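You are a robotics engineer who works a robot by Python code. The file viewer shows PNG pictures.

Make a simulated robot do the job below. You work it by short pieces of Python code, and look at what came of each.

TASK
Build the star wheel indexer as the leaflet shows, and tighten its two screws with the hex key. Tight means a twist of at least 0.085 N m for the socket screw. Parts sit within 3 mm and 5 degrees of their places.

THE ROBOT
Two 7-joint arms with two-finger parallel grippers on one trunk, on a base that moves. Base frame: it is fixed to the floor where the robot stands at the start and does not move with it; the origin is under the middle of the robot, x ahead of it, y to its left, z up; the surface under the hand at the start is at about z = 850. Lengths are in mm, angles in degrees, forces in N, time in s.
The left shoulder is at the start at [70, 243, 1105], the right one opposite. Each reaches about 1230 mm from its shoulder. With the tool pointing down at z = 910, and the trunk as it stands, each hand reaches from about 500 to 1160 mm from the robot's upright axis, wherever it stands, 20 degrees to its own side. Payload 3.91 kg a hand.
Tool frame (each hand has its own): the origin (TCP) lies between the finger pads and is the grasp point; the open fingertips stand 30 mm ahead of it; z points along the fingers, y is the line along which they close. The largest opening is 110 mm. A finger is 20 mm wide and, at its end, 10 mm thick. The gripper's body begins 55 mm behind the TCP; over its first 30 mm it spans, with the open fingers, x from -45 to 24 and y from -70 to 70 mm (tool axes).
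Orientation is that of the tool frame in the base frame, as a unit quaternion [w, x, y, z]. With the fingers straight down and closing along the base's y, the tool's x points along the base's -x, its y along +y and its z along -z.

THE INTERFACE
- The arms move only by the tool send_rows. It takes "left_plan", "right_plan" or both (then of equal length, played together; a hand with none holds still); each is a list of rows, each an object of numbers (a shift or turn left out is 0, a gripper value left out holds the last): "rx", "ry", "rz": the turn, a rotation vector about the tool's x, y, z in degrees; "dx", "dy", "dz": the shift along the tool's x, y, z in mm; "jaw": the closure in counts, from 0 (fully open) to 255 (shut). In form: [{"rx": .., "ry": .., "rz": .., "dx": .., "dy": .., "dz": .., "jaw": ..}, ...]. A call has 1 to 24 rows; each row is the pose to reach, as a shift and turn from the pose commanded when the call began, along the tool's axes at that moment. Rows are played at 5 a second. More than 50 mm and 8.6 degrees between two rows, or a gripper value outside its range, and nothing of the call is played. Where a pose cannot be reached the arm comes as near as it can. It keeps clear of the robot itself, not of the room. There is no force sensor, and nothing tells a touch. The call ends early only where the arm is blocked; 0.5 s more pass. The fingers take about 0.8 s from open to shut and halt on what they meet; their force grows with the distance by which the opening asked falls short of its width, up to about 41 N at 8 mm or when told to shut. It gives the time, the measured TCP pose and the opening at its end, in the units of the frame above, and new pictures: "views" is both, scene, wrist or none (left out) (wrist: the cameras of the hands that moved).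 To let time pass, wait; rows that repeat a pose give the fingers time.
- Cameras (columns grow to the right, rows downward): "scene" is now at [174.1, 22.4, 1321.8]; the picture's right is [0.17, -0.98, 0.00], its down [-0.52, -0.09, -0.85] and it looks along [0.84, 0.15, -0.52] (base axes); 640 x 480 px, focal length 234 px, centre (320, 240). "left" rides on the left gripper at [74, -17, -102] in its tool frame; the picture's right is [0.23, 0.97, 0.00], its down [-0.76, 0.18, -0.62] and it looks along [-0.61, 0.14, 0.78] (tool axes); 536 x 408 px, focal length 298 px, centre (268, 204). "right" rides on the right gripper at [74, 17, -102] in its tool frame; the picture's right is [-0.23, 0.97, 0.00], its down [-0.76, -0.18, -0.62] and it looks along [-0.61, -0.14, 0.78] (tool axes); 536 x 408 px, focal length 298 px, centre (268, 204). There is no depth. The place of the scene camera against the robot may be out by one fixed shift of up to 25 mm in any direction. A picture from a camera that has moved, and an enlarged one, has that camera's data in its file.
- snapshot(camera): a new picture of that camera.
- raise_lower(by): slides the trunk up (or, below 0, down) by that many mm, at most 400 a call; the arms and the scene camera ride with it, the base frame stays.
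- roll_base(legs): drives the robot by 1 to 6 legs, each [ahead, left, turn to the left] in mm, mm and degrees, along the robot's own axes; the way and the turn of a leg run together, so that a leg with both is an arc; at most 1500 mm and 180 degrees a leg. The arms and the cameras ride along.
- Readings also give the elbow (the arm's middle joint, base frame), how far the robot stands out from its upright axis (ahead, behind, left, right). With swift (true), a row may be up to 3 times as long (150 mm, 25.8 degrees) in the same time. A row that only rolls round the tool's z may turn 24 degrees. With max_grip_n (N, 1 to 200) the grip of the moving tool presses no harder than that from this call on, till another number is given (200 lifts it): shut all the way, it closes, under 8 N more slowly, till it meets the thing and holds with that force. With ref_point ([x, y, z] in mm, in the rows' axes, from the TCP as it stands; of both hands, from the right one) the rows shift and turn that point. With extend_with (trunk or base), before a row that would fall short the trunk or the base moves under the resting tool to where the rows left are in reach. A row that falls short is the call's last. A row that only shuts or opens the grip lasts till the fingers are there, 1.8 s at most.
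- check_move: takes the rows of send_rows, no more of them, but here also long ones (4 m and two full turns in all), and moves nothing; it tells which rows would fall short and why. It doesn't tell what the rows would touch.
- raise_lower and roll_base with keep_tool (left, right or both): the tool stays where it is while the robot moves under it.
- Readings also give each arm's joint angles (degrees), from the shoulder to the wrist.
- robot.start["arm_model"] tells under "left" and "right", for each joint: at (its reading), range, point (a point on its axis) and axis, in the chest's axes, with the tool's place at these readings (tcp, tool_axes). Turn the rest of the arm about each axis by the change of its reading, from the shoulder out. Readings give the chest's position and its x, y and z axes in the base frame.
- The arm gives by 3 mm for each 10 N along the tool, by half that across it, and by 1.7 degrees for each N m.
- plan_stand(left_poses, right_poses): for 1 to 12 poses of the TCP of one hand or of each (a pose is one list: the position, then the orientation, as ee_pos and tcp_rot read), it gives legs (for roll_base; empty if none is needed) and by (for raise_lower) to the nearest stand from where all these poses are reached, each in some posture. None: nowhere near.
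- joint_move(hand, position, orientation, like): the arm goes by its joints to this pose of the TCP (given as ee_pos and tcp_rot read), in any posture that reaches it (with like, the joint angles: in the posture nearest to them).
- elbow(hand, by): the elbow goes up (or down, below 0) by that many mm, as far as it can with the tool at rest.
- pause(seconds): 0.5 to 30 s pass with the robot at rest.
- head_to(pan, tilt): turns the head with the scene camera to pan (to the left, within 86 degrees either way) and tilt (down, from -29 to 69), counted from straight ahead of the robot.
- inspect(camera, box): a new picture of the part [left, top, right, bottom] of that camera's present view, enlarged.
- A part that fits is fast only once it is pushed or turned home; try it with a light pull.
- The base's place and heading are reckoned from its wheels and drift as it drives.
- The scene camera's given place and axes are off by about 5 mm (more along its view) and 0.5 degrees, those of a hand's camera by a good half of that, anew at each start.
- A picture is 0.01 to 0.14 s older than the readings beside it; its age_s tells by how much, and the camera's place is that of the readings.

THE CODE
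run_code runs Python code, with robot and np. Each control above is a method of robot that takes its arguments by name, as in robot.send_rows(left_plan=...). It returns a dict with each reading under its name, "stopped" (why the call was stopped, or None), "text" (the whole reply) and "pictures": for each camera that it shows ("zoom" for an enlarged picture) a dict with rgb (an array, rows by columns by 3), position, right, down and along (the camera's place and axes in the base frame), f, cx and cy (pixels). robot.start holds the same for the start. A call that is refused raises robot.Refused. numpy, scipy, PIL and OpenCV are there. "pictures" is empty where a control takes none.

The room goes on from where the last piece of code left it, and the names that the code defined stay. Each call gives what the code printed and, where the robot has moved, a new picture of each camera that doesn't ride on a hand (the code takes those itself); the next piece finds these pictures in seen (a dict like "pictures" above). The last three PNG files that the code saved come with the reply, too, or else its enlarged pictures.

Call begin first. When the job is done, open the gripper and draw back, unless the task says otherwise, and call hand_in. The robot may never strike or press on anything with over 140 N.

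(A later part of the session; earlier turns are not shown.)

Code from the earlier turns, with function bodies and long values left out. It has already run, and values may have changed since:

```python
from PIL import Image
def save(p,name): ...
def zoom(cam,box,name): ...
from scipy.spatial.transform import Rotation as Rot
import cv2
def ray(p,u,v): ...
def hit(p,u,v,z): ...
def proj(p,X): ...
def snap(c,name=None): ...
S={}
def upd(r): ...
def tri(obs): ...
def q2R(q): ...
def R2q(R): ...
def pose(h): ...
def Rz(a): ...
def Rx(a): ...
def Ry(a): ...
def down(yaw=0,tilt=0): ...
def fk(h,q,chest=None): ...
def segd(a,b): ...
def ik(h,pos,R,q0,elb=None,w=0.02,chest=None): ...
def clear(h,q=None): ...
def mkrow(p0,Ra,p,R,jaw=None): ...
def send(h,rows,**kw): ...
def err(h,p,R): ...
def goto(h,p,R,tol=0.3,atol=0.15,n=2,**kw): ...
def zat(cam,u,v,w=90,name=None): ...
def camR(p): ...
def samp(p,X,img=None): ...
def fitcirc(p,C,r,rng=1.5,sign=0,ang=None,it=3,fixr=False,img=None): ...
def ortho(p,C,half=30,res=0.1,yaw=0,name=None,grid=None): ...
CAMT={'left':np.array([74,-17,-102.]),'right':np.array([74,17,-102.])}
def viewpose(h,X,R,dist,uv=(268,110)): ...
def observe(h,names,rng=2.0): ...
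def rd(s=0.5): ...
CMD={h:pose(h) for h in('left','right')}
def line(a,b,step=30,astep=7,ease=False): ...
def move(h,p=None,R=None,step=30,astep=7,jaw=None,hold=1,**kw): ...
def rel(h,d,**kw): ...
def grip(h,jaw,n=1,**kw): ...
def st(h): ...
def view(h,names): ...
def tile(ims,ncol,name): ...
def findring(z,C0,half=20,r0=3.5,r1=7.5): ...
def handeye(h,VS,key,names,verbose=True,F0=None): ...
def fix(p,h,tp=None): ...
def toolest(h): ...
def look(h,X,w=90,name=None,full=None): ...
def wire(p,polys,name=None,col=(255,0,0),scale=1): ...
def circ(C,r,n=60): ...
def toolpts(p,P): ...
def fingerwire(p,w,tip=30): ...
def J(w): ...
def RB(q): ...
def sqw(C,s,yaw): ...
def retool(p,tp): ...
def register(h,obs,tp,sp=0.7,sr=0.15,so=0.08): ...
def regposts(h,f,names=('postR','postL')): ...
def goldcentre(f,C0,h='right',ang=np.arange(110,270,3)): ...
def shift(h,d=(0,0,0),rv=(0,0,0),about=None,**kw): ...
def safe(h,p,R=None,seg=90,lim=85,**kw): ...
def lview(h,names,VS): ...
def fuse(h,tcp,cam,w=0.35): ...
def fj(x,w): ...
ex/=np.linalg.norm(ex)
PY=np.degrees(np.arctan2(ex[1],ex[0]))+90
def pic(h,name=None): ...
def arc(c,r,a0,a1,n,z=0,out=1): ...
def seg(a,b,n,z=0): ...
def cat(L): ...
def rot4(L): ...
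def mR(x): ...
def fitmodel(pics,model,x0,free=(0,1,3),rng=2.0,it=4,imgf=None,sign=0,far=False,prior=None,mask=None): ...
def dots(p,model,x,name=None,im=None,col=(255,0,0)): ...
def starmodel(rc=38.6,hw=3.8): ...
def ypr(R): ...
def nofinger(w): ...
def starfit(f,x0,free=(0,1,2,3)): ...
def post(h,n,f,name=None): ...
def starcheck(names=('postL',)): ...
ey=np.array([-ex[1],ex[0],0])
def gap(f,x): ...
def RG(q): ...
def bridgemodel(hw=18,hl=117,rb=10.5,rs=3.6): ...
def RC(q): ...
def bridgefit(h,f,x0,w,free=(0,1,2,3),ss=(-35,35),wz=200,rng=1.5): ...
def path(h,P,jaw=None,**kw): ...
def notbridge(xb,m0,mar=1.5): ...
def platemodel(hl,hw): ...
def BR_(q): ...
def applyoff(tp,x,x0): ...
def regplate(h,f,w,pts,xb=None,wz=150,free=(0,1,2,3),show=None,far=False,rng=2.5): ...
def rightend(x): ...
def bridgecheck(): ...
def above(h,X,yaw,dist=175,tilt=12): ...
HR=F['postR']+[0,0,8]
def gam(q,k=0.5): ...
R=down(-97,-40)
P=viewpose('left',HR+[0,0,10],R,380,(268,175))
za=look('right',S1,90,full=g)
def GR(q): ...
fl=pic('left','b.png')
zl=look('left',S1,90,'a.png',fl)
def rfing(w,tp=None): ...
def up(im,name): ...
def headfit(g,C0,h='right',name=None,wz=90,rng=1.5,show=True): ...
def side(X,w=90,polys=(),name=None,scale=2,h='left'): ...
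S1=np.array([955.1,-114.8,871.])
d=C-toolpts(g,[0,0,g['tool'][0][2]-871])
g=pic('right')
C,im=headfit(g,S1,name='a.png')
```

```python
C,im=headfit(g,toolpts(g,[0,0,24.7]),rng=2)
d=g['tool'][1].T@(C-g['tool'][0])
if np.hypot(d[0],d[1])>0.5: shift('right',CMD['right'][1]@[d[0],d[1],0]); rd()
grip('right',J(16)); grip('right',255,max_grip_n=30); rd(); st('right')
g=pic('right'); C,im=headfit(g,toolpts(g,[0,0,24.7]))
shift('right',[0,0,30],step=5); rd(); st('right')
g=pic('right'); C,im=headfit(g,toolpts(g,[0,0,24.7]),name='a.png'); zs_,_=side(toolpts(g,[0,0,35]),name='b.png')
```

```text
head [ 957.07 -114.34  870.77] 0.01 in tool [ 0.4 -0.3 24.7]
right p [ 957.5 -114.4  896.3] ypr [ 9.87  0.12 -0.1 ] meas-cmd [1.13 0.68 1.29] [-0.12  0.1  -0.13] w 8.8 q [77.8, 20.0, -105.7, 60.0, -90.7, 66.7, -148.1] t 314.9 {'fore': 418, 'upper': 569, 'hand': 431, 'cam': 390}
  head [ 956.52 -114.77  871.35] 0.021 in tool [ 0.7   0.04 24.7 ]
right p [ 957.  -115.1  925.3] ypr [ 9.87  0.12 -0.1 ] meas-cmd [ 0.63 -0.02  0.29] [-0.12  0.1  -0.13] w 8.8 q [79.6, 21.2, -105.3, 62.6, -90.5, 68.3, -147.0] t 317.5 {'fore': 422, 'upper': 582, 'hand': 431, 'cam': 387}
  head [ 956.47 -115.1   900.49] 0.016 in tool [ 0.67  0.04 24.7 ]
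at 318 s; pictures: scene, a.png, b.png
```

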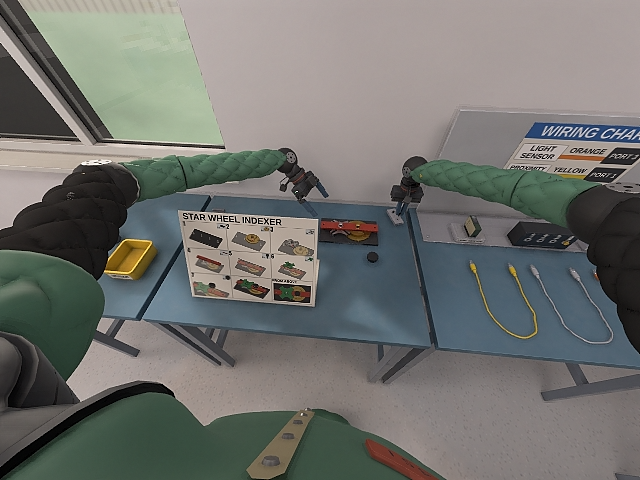

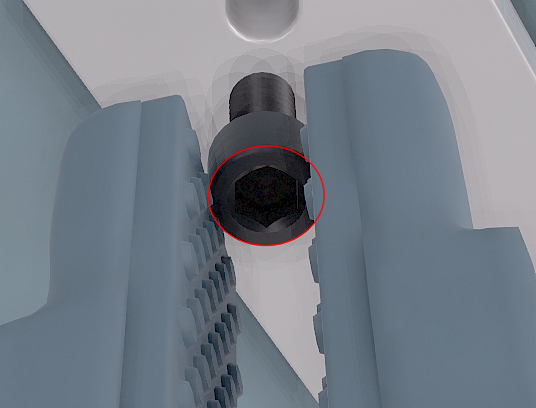

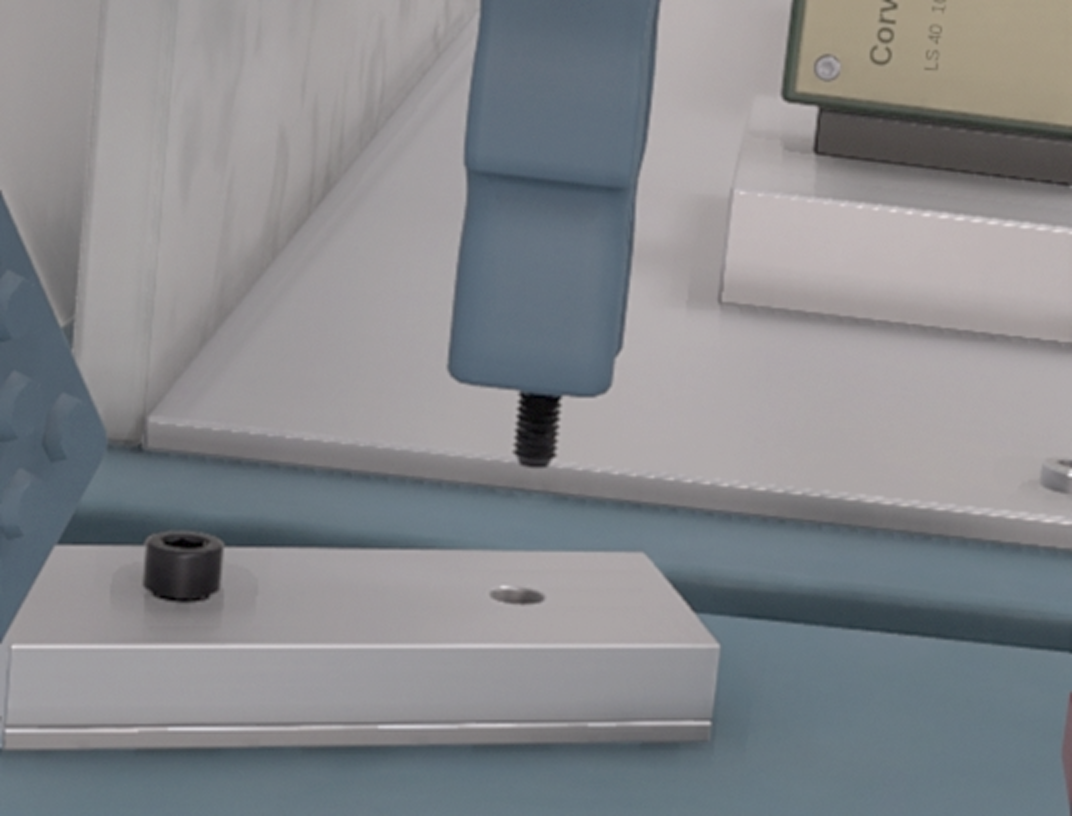

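```python
R=down(40); heldW=np.array([0.7,0.04,24.7])
move('right',[930,-90,955],down(20)); move('right',np.r_[HR[:2]-(R@heldW)[:2],955],R); move('right',np.r_[HR[:2]-(R@heldW)[:2],939],step=6); rd(); st('right')
g=pic('right'); C,im=headfit(g,toolpts(g,heldW))
zr=look('right',HR+[0,0,5],90,full=g); Ch,r,e=fitcirc(zr,HR,3.65,rng=2,img=RC(zr),sign=1,ang=40+np.arange(80,281,5),fixr=True,it=4); print(Ch,e,Ch-HR)
wire(zr,[circ(Ch,3.65),circ(C,4.85),circ(C-[0,0,17.3],3)],'a.png',col=(0,255,0),scale=2)
zs_,_=side(HR+[0,0,5],name='b.png',polys=[circ(HR,3.65)])
```

```text
right p [853.8 -22.4 940.8] ypr [39.77 -0.32 -0.12] meas-cmd [-0.35  0.66  1.8 ] [ 0.12 -0.32 -0.23] w 8.8 q [81.8, 21.6, -107.7, 79.9, -95.0, 67.8, -159.2] t 321.9 {'fore': 292, 'upper': 590, 'hand': 291, 'cam': 284}
  head [853.7  -22.71 915.52] 0.021 in tool [ 0.7   0.03 24.7 ]
[854.36 -23.26 892.35] 0.041688002635393406 [0.77 0.22 0.  ]
at 322 s; pictures: scene, a.png, b.png
```

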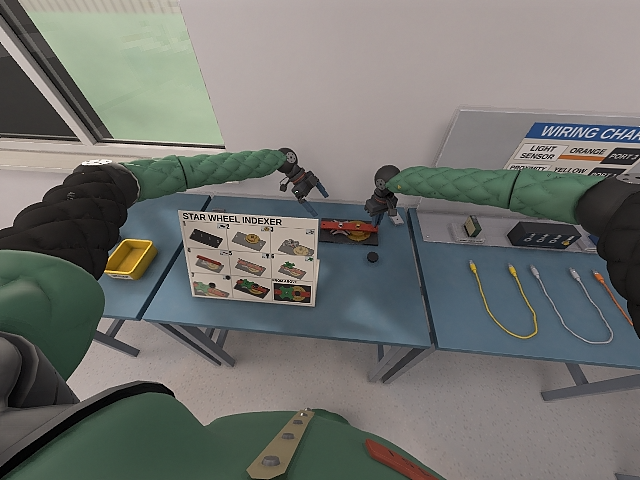

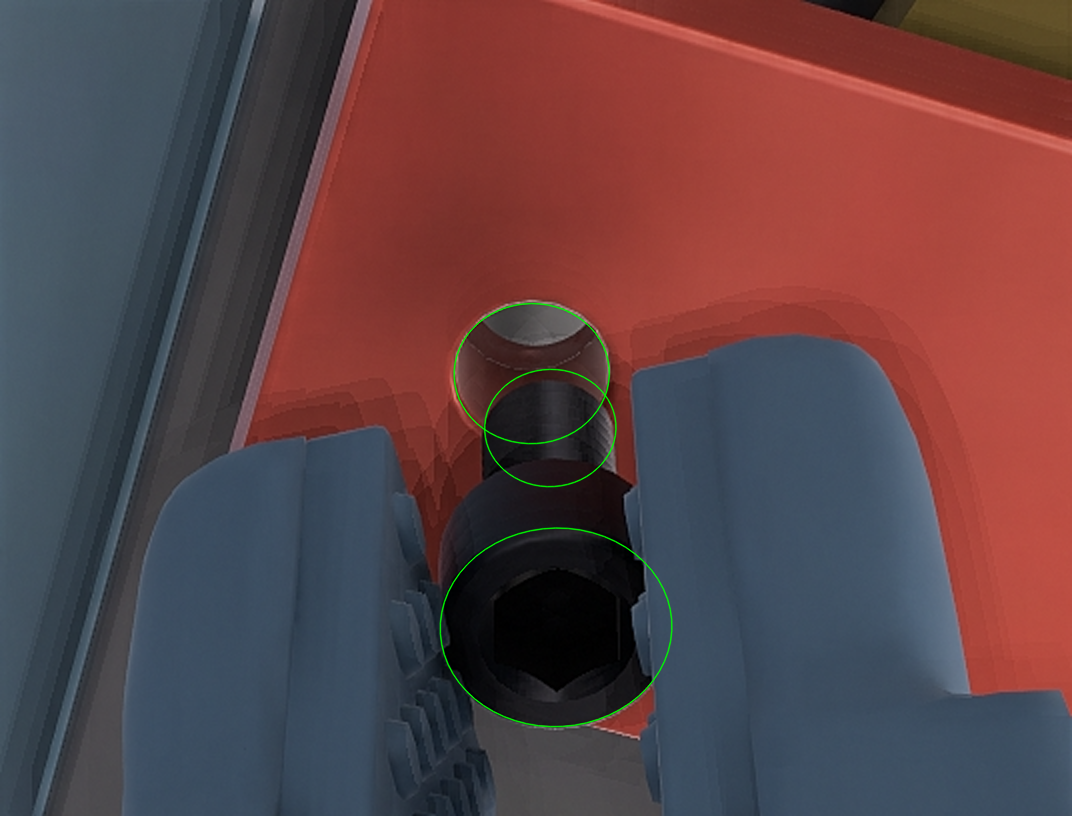

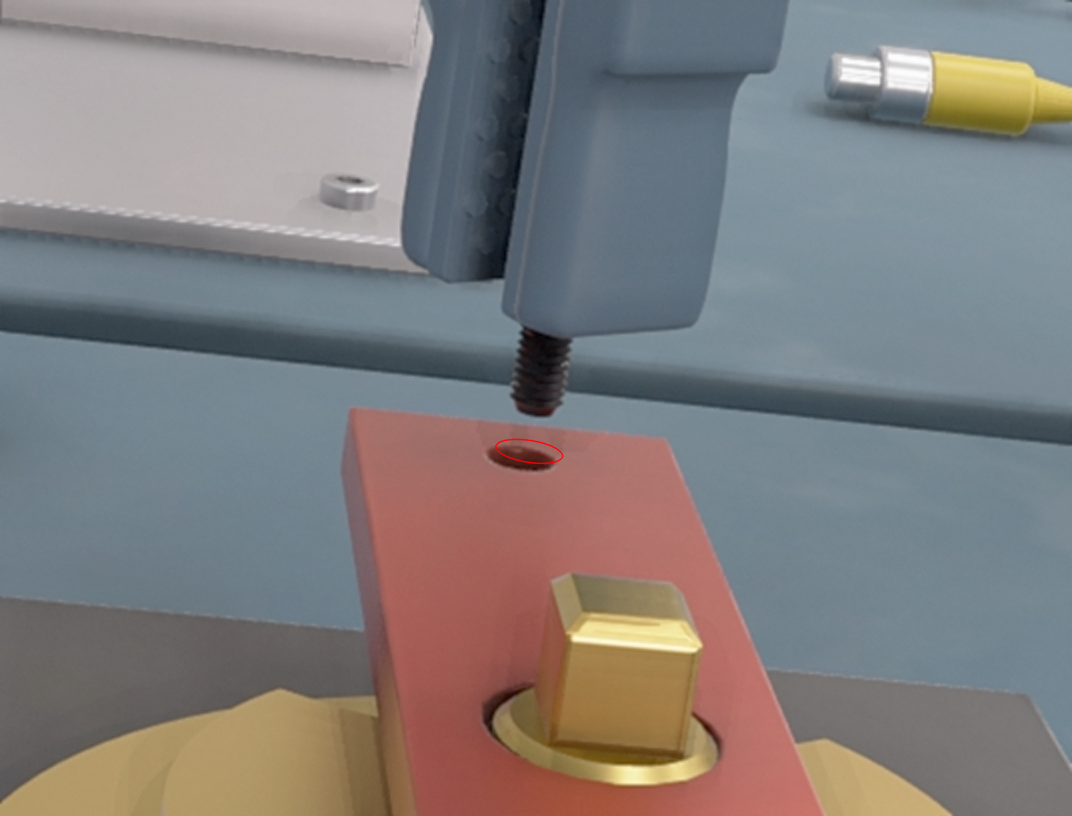

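```python
def screwcheck(H,yaw,held):
    g=pic('right'); C,im=headfit(g,toolpts(g,held))
    zr=look('right',H+[0,0,5],90,full=g); Ch,r,e=fitcirc(zr,H,3.65,rng=2,img=RC(zr),sign=1,ang=yaw+np.arange(90,271,5),fixr=True,it=4); d=Ch-C
    print('  hole-screw',d,'along',round(d@ex,2),'across',round(d@ey,2),round(e,3),'lag',round(g['tool'][0][2]-CMD['right'][0][2],2))
    a=wire(gam(zr,0.7),[circ(Ch,3.65),circ(C,4.85)],col=(0,255,0))
    zs_,b=side(H+[0,0,5],scale=1); tile([a,b],2,'a.png'); return d
shift('right',0.6*ey+0.65*ex+[0,0,-4.5],[0,0.25,0],about=toolpts(g,[0,0,42]),step=2); rd()
d=screwcheck(HR,40,heldW)
```

```text
head [854.33 -23.74 910.7 ] 0.023 in tool [ 0.69  0.04 24.7 ]
  hole-screw [ -0.39   0.72 -18.35] along -0.78 across -0.26 0.053 lag 0.9
at 324 s; pictures: scene, a.png
```

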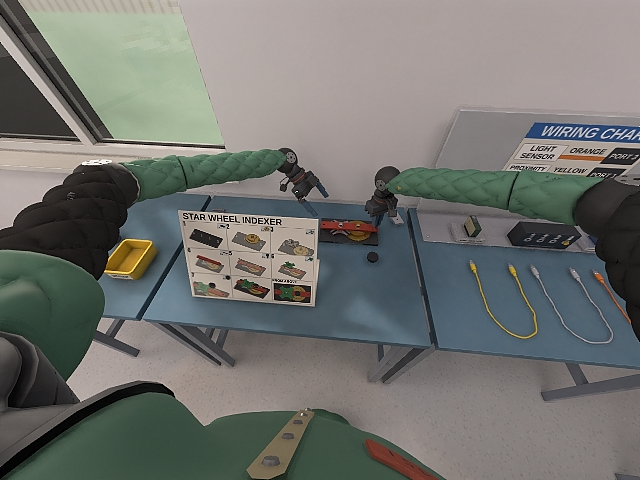

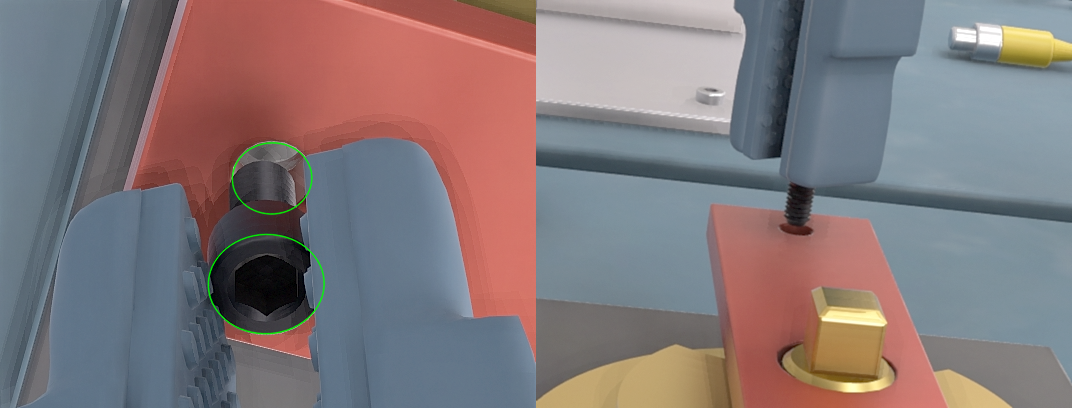

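```python
shift('right',-0.55*ex-0.1*ey,step=2); shift('right',[0,0,-3.5],step=1.5); rd()
d=screwcheck(HR,40,heldW); st('right')
```

```text
head [854.82 -23.15 907.53] 0.023 in tool [ 0.7   0.03 24.7 ]
  hole-screw [  0.14   0.15 -15.18] along -0.12 across 0.17 0.107 lag 1.23
right p [855.2 -23.2 932.7] ypr [39.77 -0.32 -0.12] meas-cmd [ 0.36 -0.12  1.7 ] [ 0.12 -0.57 -0.23] w 8.8 q [81.3, 21.4, -107.8, 79.2, -95.2, 67.4, -159.5] t 326.1 {'fore': 293, 'upper': 588, 'hand': 293, 'cam': 286}
at 326 s; pictures: scene, a.png
```

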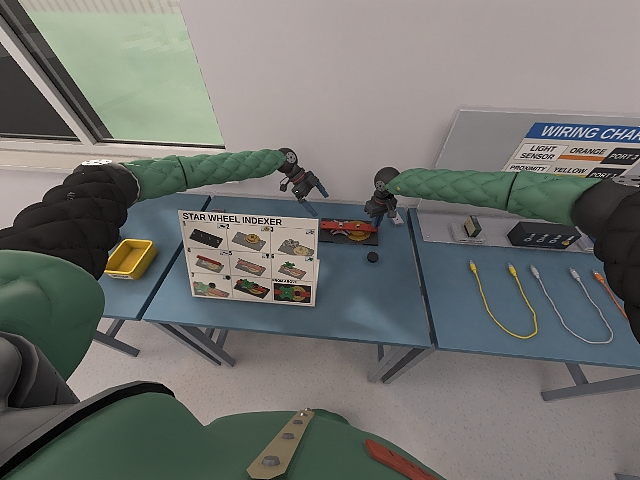

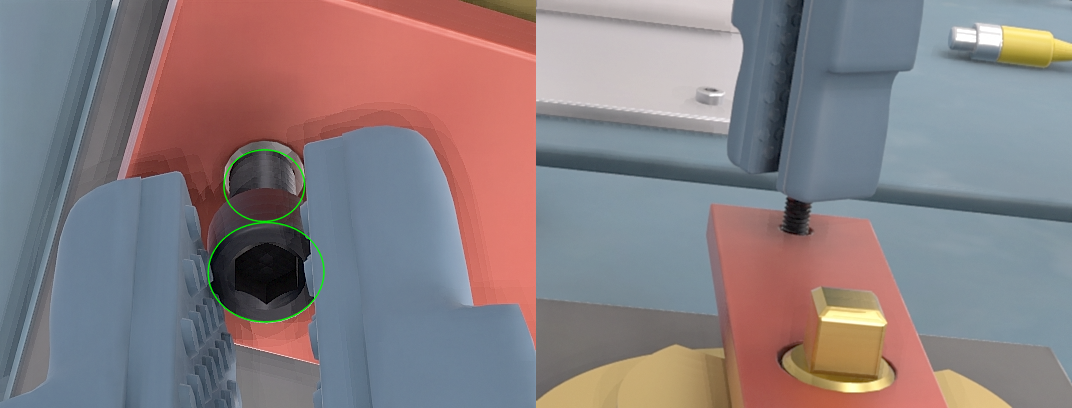

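```python
XB=np.array([835.95,80.25,892.35,-80.3,0,0])
def regbridge(h,g,w,end=1,show=None,wz=200,free=(0,1,2,3)):
    Z=[retool(look(h,XB[:3]+Rz(XB[3])@[end*s,0,0],wz,full=g),g['tool']) for s in (95,45)]
    m0=nofinger(w)
    def m(p,P):
        L=(P-XB[:3])@Rz(XB[3]); return m0(p,P)&(np.hypot(abs(L[:,0])-105,L[:,1])>6)&(np.hypot(abs(L[:,0])-35,L[:,1])>12)
    x,q=fitmodel(Z,BM2,XB,free=free,imgf=RG,sign=-1,mask=m,rng=3,far=True,prior=[{0:.05,1:.05,2:.1,3:.6}[k] for k in free])
    print('  bridge off',(x-XB)[:4],q)
    if show: tile([dots(z,BM2,x,col=(255,255,0)) for z in Z],2,show)
    return applyoff(g['tool'],x,XB)
BM2=bridgemodel(17.85,116.85)
ims=[]
for i in range(3):
    shift('right',[0,0,-2.5],step=1.25); rd()
    g=pic('right'); C,im=headfit(g,toolpts(g,heldW)); print(CMD['right'][0][2],g['tool'][0][2],S['right_width'])
    zs_,b=side(HR+[0,0,5],scale=1); ims.append(b)
tile(ims,3,'a.png'); Image.fromarray(im).save('b.png')
```

```text
head [853.98 -23.11 904.61] 0.022 in tool [ 0.71  0.03 24.7 ]
928.5004506960812 929.3161515373415 8.8
  head [853.44 -23.36 902.29] 0.02 in tool [ 0.91  0.08 24.7 ]
926.0004506960812 926.9887246844665 8.7
  head [853.38 -23.51 901.79] 0.02 in tool [ 0.91  0.1  24.7 ]
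923.5004506960812 926.4928347124987 8.7
at 330 s; pictures: scene, a.png, b.png
```

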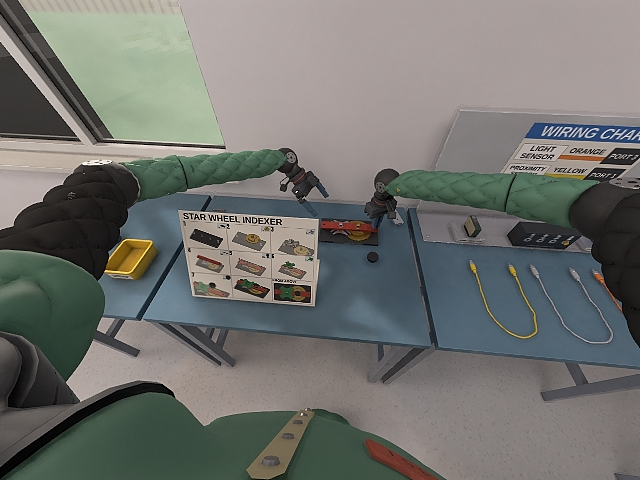

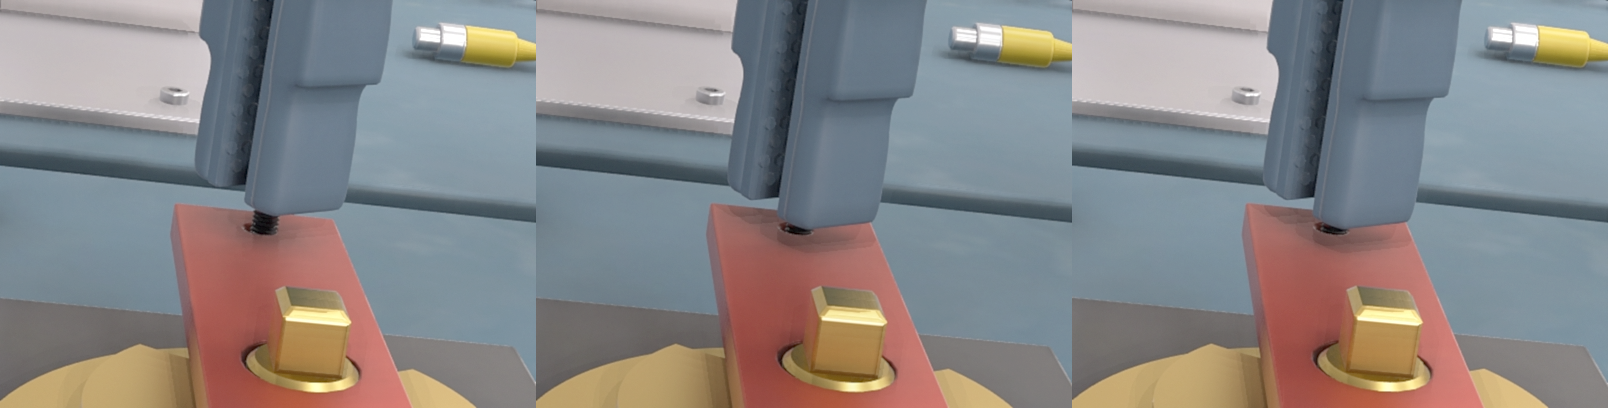

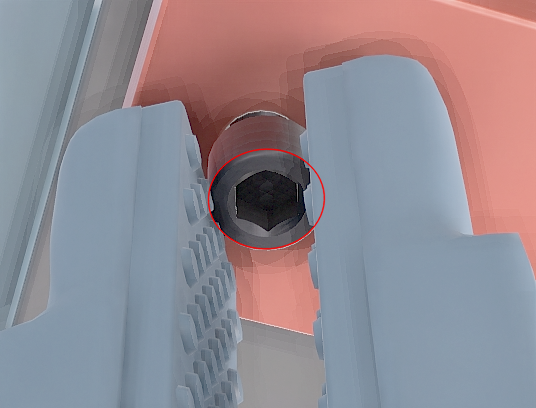

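```python
def turn(h,deg,pt,feed=0.0,astep=8,axis=None,**kw):
    """turn by deg (negative = clockwise from above) about the axis through tool point pt; feed = mm down"""
    p,R=CMD[h]; c=p+R@np.array(pt,float); ax=-R[:,2] if axis is None else np.array(axis,float)
    n=int(np.ceil(abs(deg)/astep)); P=[]
    for i in range(1,n+1):
        Q=Rot.from_rotvec(ax*deg*i/n,degrees=True).as_matrix(); P.append((c+Q@(p-c)-ax*feed*i/n,Q@R))
    return path(h,P+[P[-1]],**kw)
def hexang(g,C,h='right',show=None,r=2.55):
    """direction (mod 60) of a flat's normal of the socket, from the dark hexagon's rim"""
    z=retool(look(h,C,90,full=g),g['tool']); I=GR(z); best=[]
    for a in np.arange(0,60,1.):
        Pn,N=hexmodel(a,r); P=Pn+C
        best.append(np.mean(np.abs(samp(z,P+0.18*N,I)-samp(z,P-0.18*N,I))))
    a=float(np.argmax(best)); return a,z,max(best)/np.median(best)
def hexmodel(a=0,r=2.55,n=7):
    L=[]
    for k in range(6):
        P,N=seg((r,-r*0.45),(r,r*0.45),n); L.append((P@Rz(a+60*k).T,N@Rz(a+60*k).T))
    return cat(L)
ims=[]
for i in range(3):
    r=turn('right',-104,[0.7,0,30],feed=0.25); rd()
    g=pic('right'); C,im=headfit(g,toolpts(g,heldW)); st('right')
    zs_,b=side(HR+[0,0,5],scale=1); ims+=[im,b]
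    if r['stopped']: break
tile(ims[::2]+ims[1::2],len(ims)//2,'a.png')
```

```text
head [853.24 -24.35 901.23] 0.019 in tool [ 0.91  0.08 24.7 ]
right p [853.5 -25.3 926. ] ypr [-64.01   0.04  -0.16] meas-cmd [-1.11 -1.14  2.75] [-0.04 -0.09 -0.01] w 8.4 q [79.6, 21.6, -105.7, 78.7, -96.5, 68.9, -56.2] t 333.5 {'fore': 294, 'upper': 584, 'hand': 293, 'cam': 232}
  head [853.54 -23.6  900.51] 0.052 in tool [ 0.6   0.02 24.7 ]
right p [853.2 -23.1 925.3] ypr [-168.29   -0.35    0.08] meas-cmd [-0.42  0.57  2.29] [-0.15  0.08 -0.29] w 8.4 q [76.6, 22.1, -101.2, 78.5, -99.7, 71.6, 47.5] t 337.0 {'fore': 294, 'upper': 584, 'hand': 294, 'cam': 348}
  head [853.95 -23.6  900.26] 0.037 in tool [ 0.46 -0.08 24.7 ]
right p [854.3 -23.6 925.1] ypr [88.05 -0.07  0.41] meas-cmd [-0.03 -0.77  2.35] [0.09 0.15 0.06] w 8.4 q [73.7, 22.5, -96.4, 78.5, -102.7, 74.6, 150.6] t 340.5 {'fore': 294, 'upper': 580, 'hand': 294, 'cam': 343}
at 340 s; pictures: scene, a.png
```

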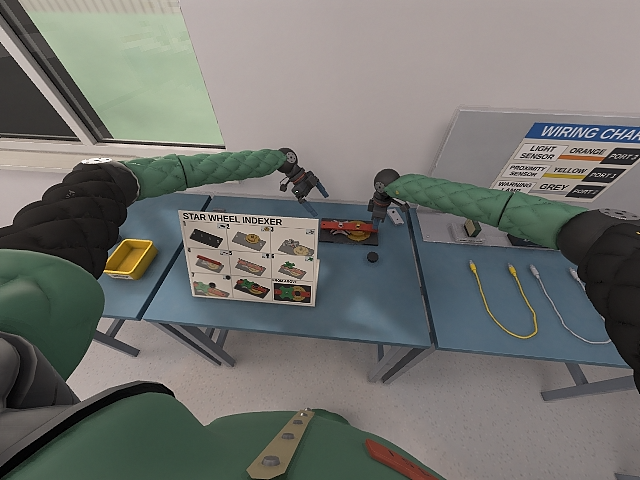

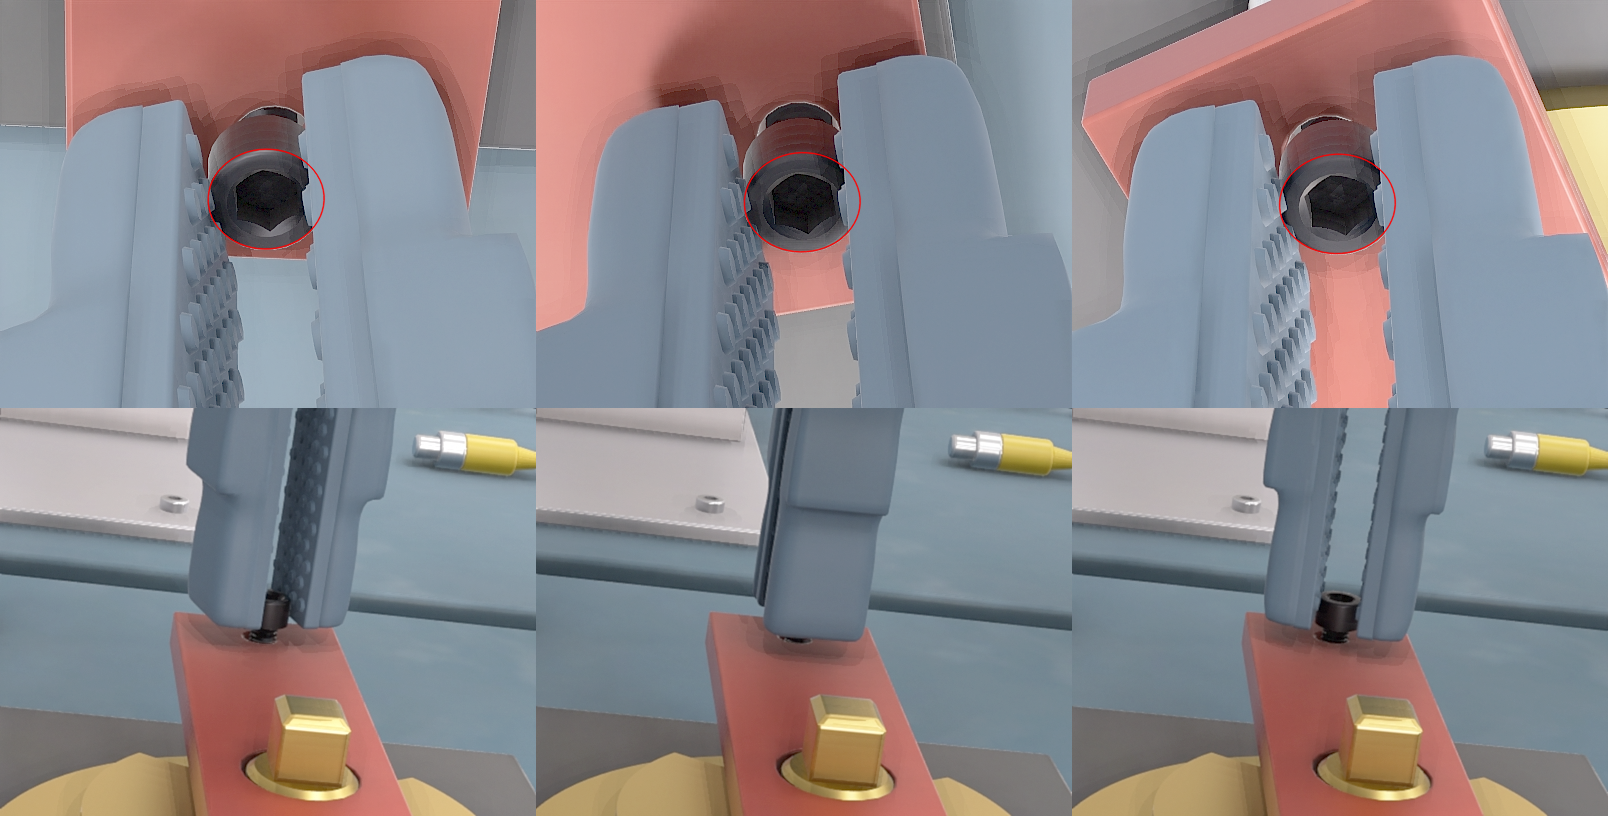

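```python
z0,b0=side(HR+[0,0,5],scale=1)
shift('right',[0,0,2.0],step=2); rd(); st('right'); z1_,b1=side(HR+[0,0,5],scale=1)
shift('right',[0,0,1.5],step=2); rd(); st('right'); z2_,b2=side(HR+[0,0,5],scale=1)
tile([cv2.resize(b[150:270,190:350],None,fx=3,fy=3,interpolation=cv2.INTER_CUBIC) for b in(b0,b1,b2)],3,'a.png')
```

```text
right p [854.3 -23.7 925.1] ypr [88.05 -0.07  0.41] meas-cmd [-0.03 -0.87  0.35] [0.09 0.15 0.06] w 8.4 q [73.7, 22.6, -96.4, 78.6, -102.7, 74.6, 150.6] t 341.4 {'fore': 295, 'upper': 581, 'hand': 295, 'cam': 344}
right p [854.4 -23.7 925.1] ypr [88.05 -0.07  0.41] meas-cmd [ 0.07 -0.87 -1.15] [0.09 0.15 0.06] w 8.4 q [73.7, 22.6, -96.3, 78.6, -102.7, 74.6, 150.6] t 342.4 {'fore': 294, 'upper': 581, 'hand': 294, 'cam': 343}
at 342 s; pictures: scene, a.png
```

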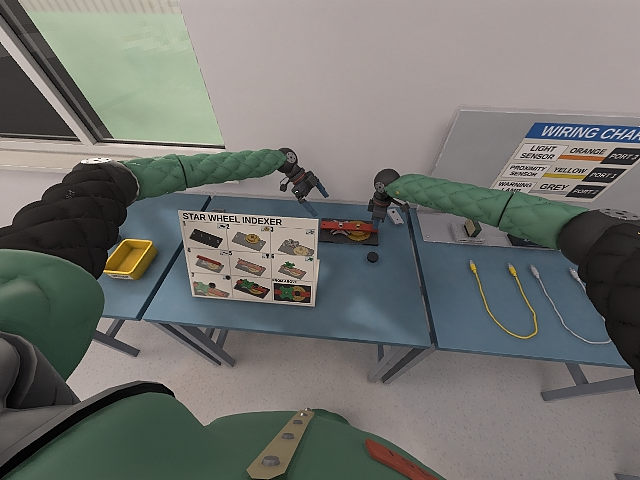

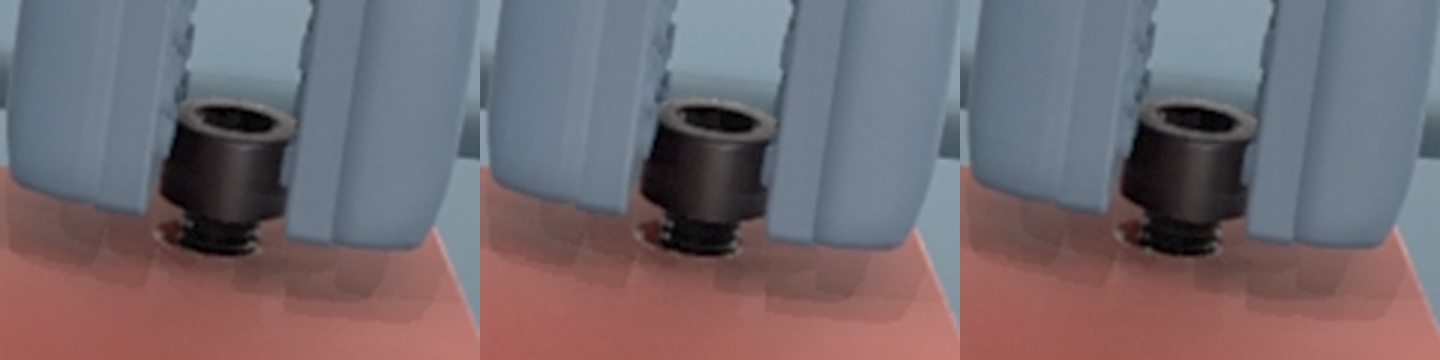

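```python
shift('right',[0,0,-1.6],step=2); grip('right',J(24)); 
turn('right',312,[0.5,0,30]); rd(); st('right')
g=pic('right'); C,im=headfit(g,toolpts(g,[0.5,0,24.7]),rng=2)
zs_,b=side(HR+[0,0,5],scale=1); tile([im,b],2,'a.png')
```

```text
right p [856.6 -24.2 923.6] ypr [39.99  0.32  0.12] meas-cmd [ 1.91 -1.19 -1.05] [-0.12  0.07 -0.01] w 24.3 q [81.0, 20.9, -108.2, 78.3, -94.7, 67.2, -160.2] t 353.1 {'fore': 294, 'upper': 583, 'hand': 294, 'cam': 288}
  head [855.   -24.22 898.99] 0.014 in tool [ 1.01  0.72 24.7 ]
at 353 s; pictures: scene, a.png
```

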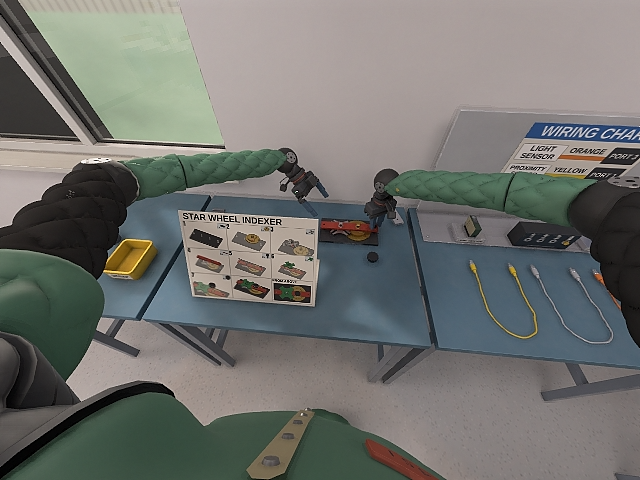

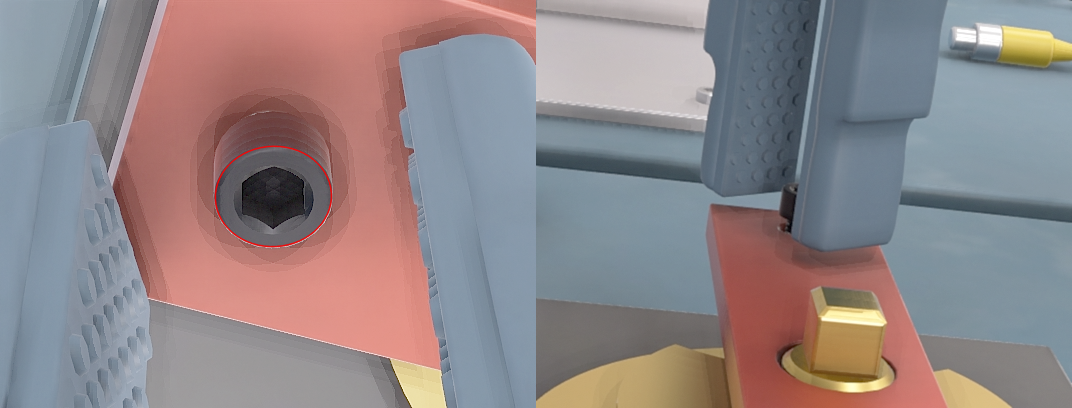

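```python
shift('right',CMD['right'][1]@[0.7,0.7,0]+[0,0,0.3]); rd()
g=pic('right'); C,im=headfit(g,toolpts(g,[0.3,0,24.7]),rng=2)
grip('right',J(15)); grip('right',255,max_grip_n=25); shift('right',[0,0,-1.2]); rd(); st('right')
r=turn('right',-312,[0.3,0,30],feed=0.85); rd(); st('right')
shift('right',[0,0,1.0]); grip('right',J(24)); rd()
g=pic('right'); C,im=headfit(g,toolpts(g,[0.3,0,24.7]),rng=2)
zs_,b=side(HR+[0,0,5],scale=1); tile([im,b,cv2.resize(b[150:286,180:359],(536,408),interpolation=cv2.INTER_CUBIC)],3,'a.png')
```

```text
head [854.02 -23.74 900.54] 0.013 in tool [ 0.54  0.22 24.7 ]
right p [854.1 -22.9 925.2] ypr [39.88  0.    0.  ] meas-cmd [0.39 0.02 1.44] [-0.   -0.25 -0.12] w 8.7 q [81.0, 21.2, -108.2, 78.8, -95.1, 67.0, -159.9] t 356.6 {'fore': 293, 'upper': 585, 'hand': 293, 'cam': 288}
right p [854.1 -22.1 923.9] ypr [87.57 -0.24  0.09] meas-cmd [0.62 0.71 0.99] [ 0.24 -0.17 -0.43] w 8.5 q [73.3, 22.7, -96.0, 78.8, -103.5, 74.5, 151.1] t 365.8 {'fore': 295, 'upper': 582, 'hand': 295, 'cam': 344}
  head [854.32 -23.   899.54] 0.051 in tool [-0.2  -0.61 24.7 ]
at 368 s; pictures: scene, a.png
```

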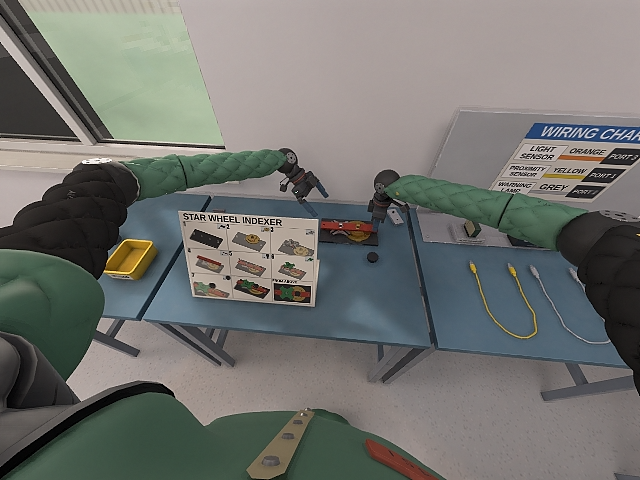

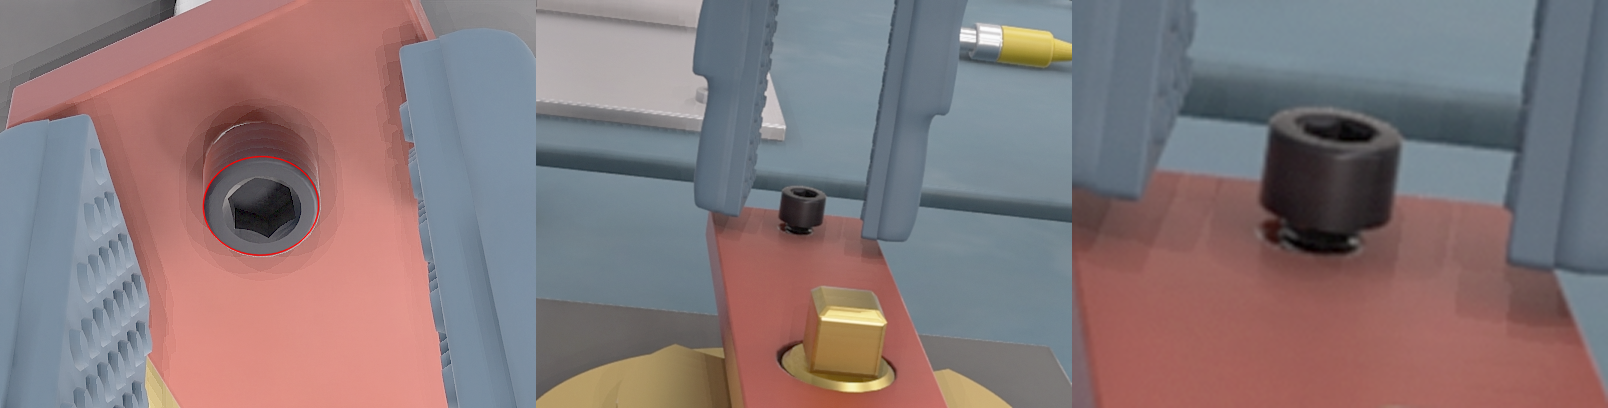

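```python
def gapside(H,h='left',name=None,verbose=True):
    """height of the head's top above the bridge from the side camera (far rim silhouette against the hole's near rim)"""
    z=look(h,H+[0,0,5],90); d=H-z['position']; d[2]=0; d/=np.linalg.norm(d); n=np.array([-d[1],d[0],0])
    a=(np.arange(-12,12,0.05)); b=(np.arange(16,-8,-0.05))
    X=H+a[None,:,None]*(-n)+b[:,None,None]*np.array([0,0,1.])
    im=samp(gam(z,0.7),X).clip(0,255).astype('uint8').copy()
    for k in range(-8,16):
        r_=int((16-k)/0.05)-1; im[r_,:(30 if k%5==0 else 12)]=(255,255,0)
        if k%2==0: im[r_,::8]=(0,255,255)
    el=np.degrees(np.arctan2(z['position'][2]-H[2],np.linalg.norm((H-z['position'])[:2]))); 
    if verbose: print('  elev',round(el,1))
    if name: Image.fromarray(im).save(name)
    return im
def fstroke(H,deg=312):
    turn('right',deg,[0.0,0,30],astep=24); rd()
    g=pic('right'); C,im=headfit(g,toolpts(g,[0.3,0,24.7]),rng=2); d=g['tool'][1].T@(C-g['tool'][0])
    shift('right',CMD['right'][1]@[0.5*(d[0]-0.3),0.8*d[1],0]); 
    grip('right',J(15)); grip('right',255,max_grip_n=25); shift('right',[0,0,-1.0]); rd(); st('right')
    r=turn('right',-deg,[0.3,0,30],feed=deg/360); rd(); st('right')
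    shift('right',[0,0,1.0]); grip('right',J(24)); rd()
i0=gapside(HR); fstroke(HR); i1=gapside(HR); tile([i0,i1],2,'a.png')
```

```text
elev 18.9
  head [853.83 -23.38 900.06] 0.019 in tool [ 0.91 -0.79 24.7 ]
right p [854.5 -24.2 925.1] ypr [40.13  0.22  0.08] meas-cmd [ 0.84 -0.71  2.19] [-0.08 -0.03  0.13] w 8.9 q [81.0, 21.1, -108.1, 78.7, -94.9, 67.2, -160.0] t 374.4 {'fore': 294, 'upper': 584, 'hand': 293, 'cam': 288}
right p [854.4 -22.6 923.4] ypr [87.89  0.08 -0.08] meas-cmd [0.97 0.79 1.36] [-0.08 -0.33 -0.11] w 8.4 q [73.4, 22.5, -96.2, 78.6, -103.5, 74.6, 150.9] t 383.4 {'fore': 292, 'upper': 580, 'hand': 292, 'cam': 342}
  elev 18.8
at 385 s; pictures: scene, a.png
```

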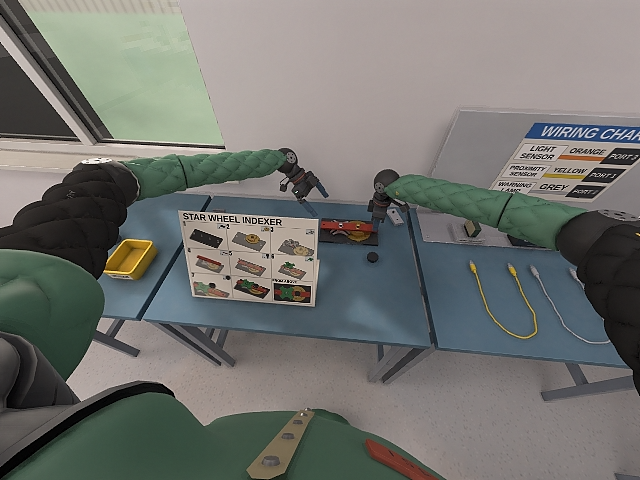

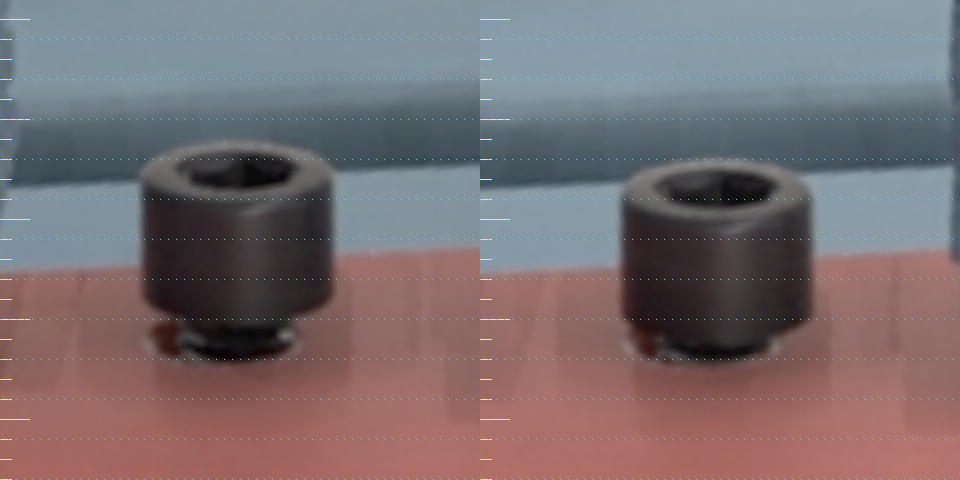

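```python
shift('right',[0,0,45],step=12); turn('right',282,[0,0,30],astep=24); grip('right',J(26))
R=down(10,-6); S2=np.array([995.3,-93.9,871.])
move('right',[950,-90,960],R); st('right')
P=S2-R@[0,0,60]; print(P,Rz(-PY)@(P+R@[0,0,-190]),Rz(-PY)@(P+R@[-45,0,-55]))
move('right',P,R,step=10); rd(); st('right')
g=pic('right','b.png'); C,im=headfit(g,S2,name='a.png',rng=2.5); pic('left','c.png');
```

```text
right p [950.1 -88.8 960.8] ypr [10.21 -6.    0.15] meas-cmd [0.1 1.2 0.8] [0.15 0.03 0.23] w 26.5 q [81.5, 23.2, -104.3, 70.0, -95.9, 65.4, -140.4] t 392.2 {'fore': 398, 'upper': 600, 'hand': 399, 'cam': 356}
[989.12 -94.99 930.67] [ 939.31 -259.7  1119.63] [ 998.17 -259.35  990.07]
right p [990.1 -95.3 930.9] ypr [10.21 -6.11  0.14] meas-cmd [ 0.98 -0.31  0.23] [ 0.16 -0.08  0.23] w 26.5 q [79.0, 19.3, -103.4, 59.7, -94.3, 64.3, -146.9] t 394.5 {'fore': 417, 'upper': 566, 'hand': 431, 'cam': 388}
  head [996.07 -94.65 871.  ] 0.015 in tool [ 0.23 -0.29 60.04]
at 395 s; pictures: scene, b.png, a.png, c.png
```

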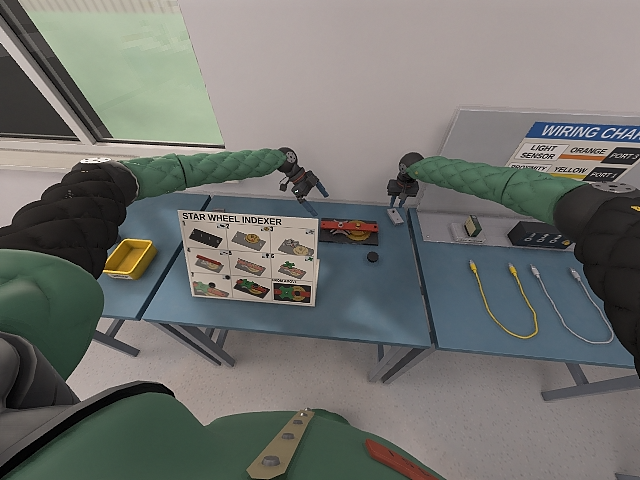

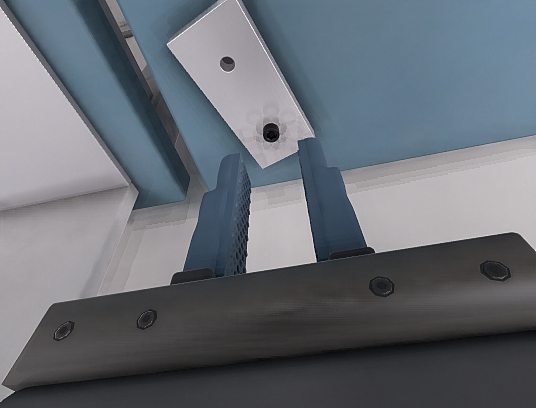

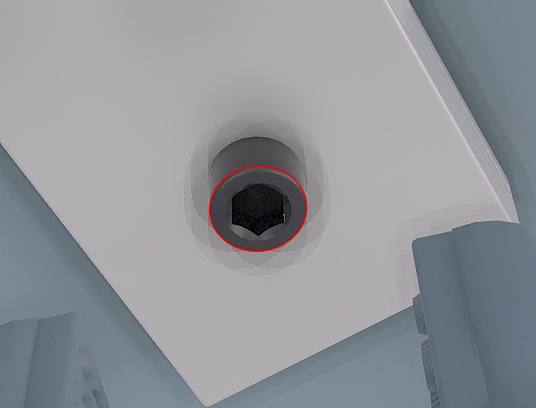

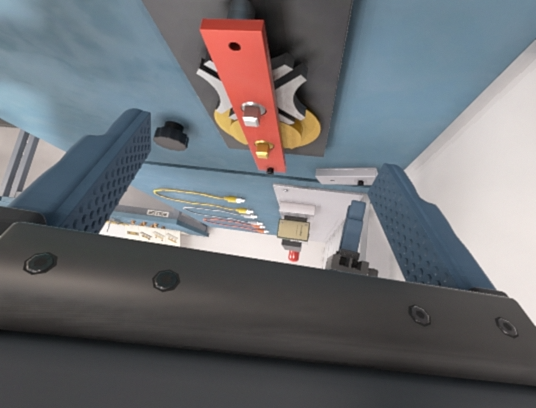

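```python
for uv,z in (((135,187),857),((137,192),857),((0,210),857),((133,210),852.5),((190,203),852.5),((252,187),852.5),((536,135),852.5)):
    print(uv,Rz(-PY)@hit(g,*uv,z))
zz=look('right',hit(g,130,205,857),140,'a.png',g)
Pf=S2-CMD['right'][1]@[0,0,25.5]
for c in ([-45,-70,-55],[-45,70,-55],[-45,-70,-85]): print(Rz(-PY)@(Pf+CMD['right'][1]@c))
zoom('left',[300,150,420,290],'b.png');
```

```text
(135, 187) [ 993.38 -367.9   857.  ]
(137, 192) [ 998.2  -369.03  857.  ]
(0, 210) [ 989.73 -479.53  857.  ]
(133, 210) [1018.57 -385.47  852.5 ]
(190, 203) [1022.43 -338.1   852.5 ]
(252, 187) [1018.05 -285.9   852.5 ]
(536, 135) [1019.53  -86.59  852.5 ]
[1002.2  -329.32  955.76]
[1001.36 -189.33  955.76]
[ 999.06 -329.34  985.6 ]
at 395 s; pictures: a.png, b.png
```

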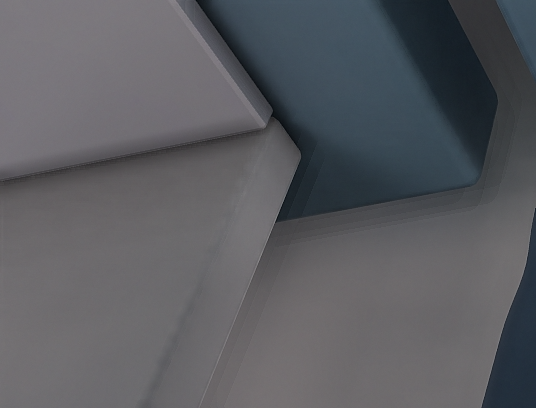

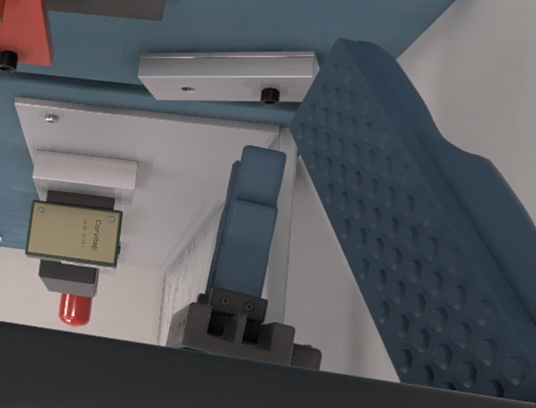

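```python
d=g['tool'][1].T@(C-g['tool'][0])
shift('right',CMD['right'][1]@(d-[0,0,36]),step=6); rd()
g=pic('right'); C,im=headfit(g,[*toolpts(g,[0,0,36])[:2],871],rng=2); d=g['tool'][1].T@(C-g['tool'][0])
shift('right',CMD['right'][1]@(d-[0,0,25.4]),step=4); rd(); st('right')
g=pic('right'); C,im=headfit(g,[*toolpts(g,[0,0,25.4])[:2],871],rng=2); d=g['tool'][1].T@(C-g['tool'][0])
if np.hypot(d[0],d[1])>0.6: shift('right',CMD['right'][1]@[d[0]*.7,d[1]*.7,0]); rd()
zs_,b=side(S2,scale=1)
grip('right',J(15)); grip('right',255,max_grip_n=25); rd(); st('right')
shift('right',[0,0,30],step=5); rd(); st('right')
g=pic('right'); C,im2=headfit(g,toolpts(g,[0,0,25.4])); zs_,b2=side(toolpts(g,[0,0,35]),scale=1)
tile([im,b,im2,b2],2,'a.png')
```

```text
head [994.8  -95.01 871.  ] 0.009 in tool [ 0.42 -0.47 37.24]
right p [993.9 -94.9 897.1] ypr [10.21 -6.11  0.14] meas-cmd [1.58 0.29 2.19] [ 0.16 -0.08  0.23] w 26.5 q [76.7, 17.5, -103.4, 55.6, -94.5, 62.6, -148.9] t 398.5 {'fore': 413, 'upper': 547, 'hand': 435, 'cam': 395}
  head [995.82 -93.75 871.  ] 0.007 in tool [ 0.46  1.13 25.96]
right p [993.5 -93.9 895. ] ypr [ 9.76 -6.    0.18] meas-cmd [1.64 0.57 0.12] [ 0.17  0.03 -0.23] w 8.9 q [76.7, 17.4, -103.5, 55.7, -94.5, 62.7, -148.3] t 402.1 {'fore': 411, 'upper': 546, 'hand': 433, 'cam': 393}
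right p [990.5 -94.5 925.9] ypr [ 9.76 -6.    0.18] meas-cmd [-1.36 -0.03  1.02] [ 0.17  0.03 -0.23] w 8.9 q [78.5, 18.6, -103.2, 58.5, -94.4, 64.2, -147.0] t 404.5 {'fore': 415, 'upper': 560, 'hand': 431, 'cam': 388}
  head [993.33 -93.66 900.23] 0.02 in tool [-0.15 -0.12 25.41]
at 405 s; pictures: scene, a.png
```

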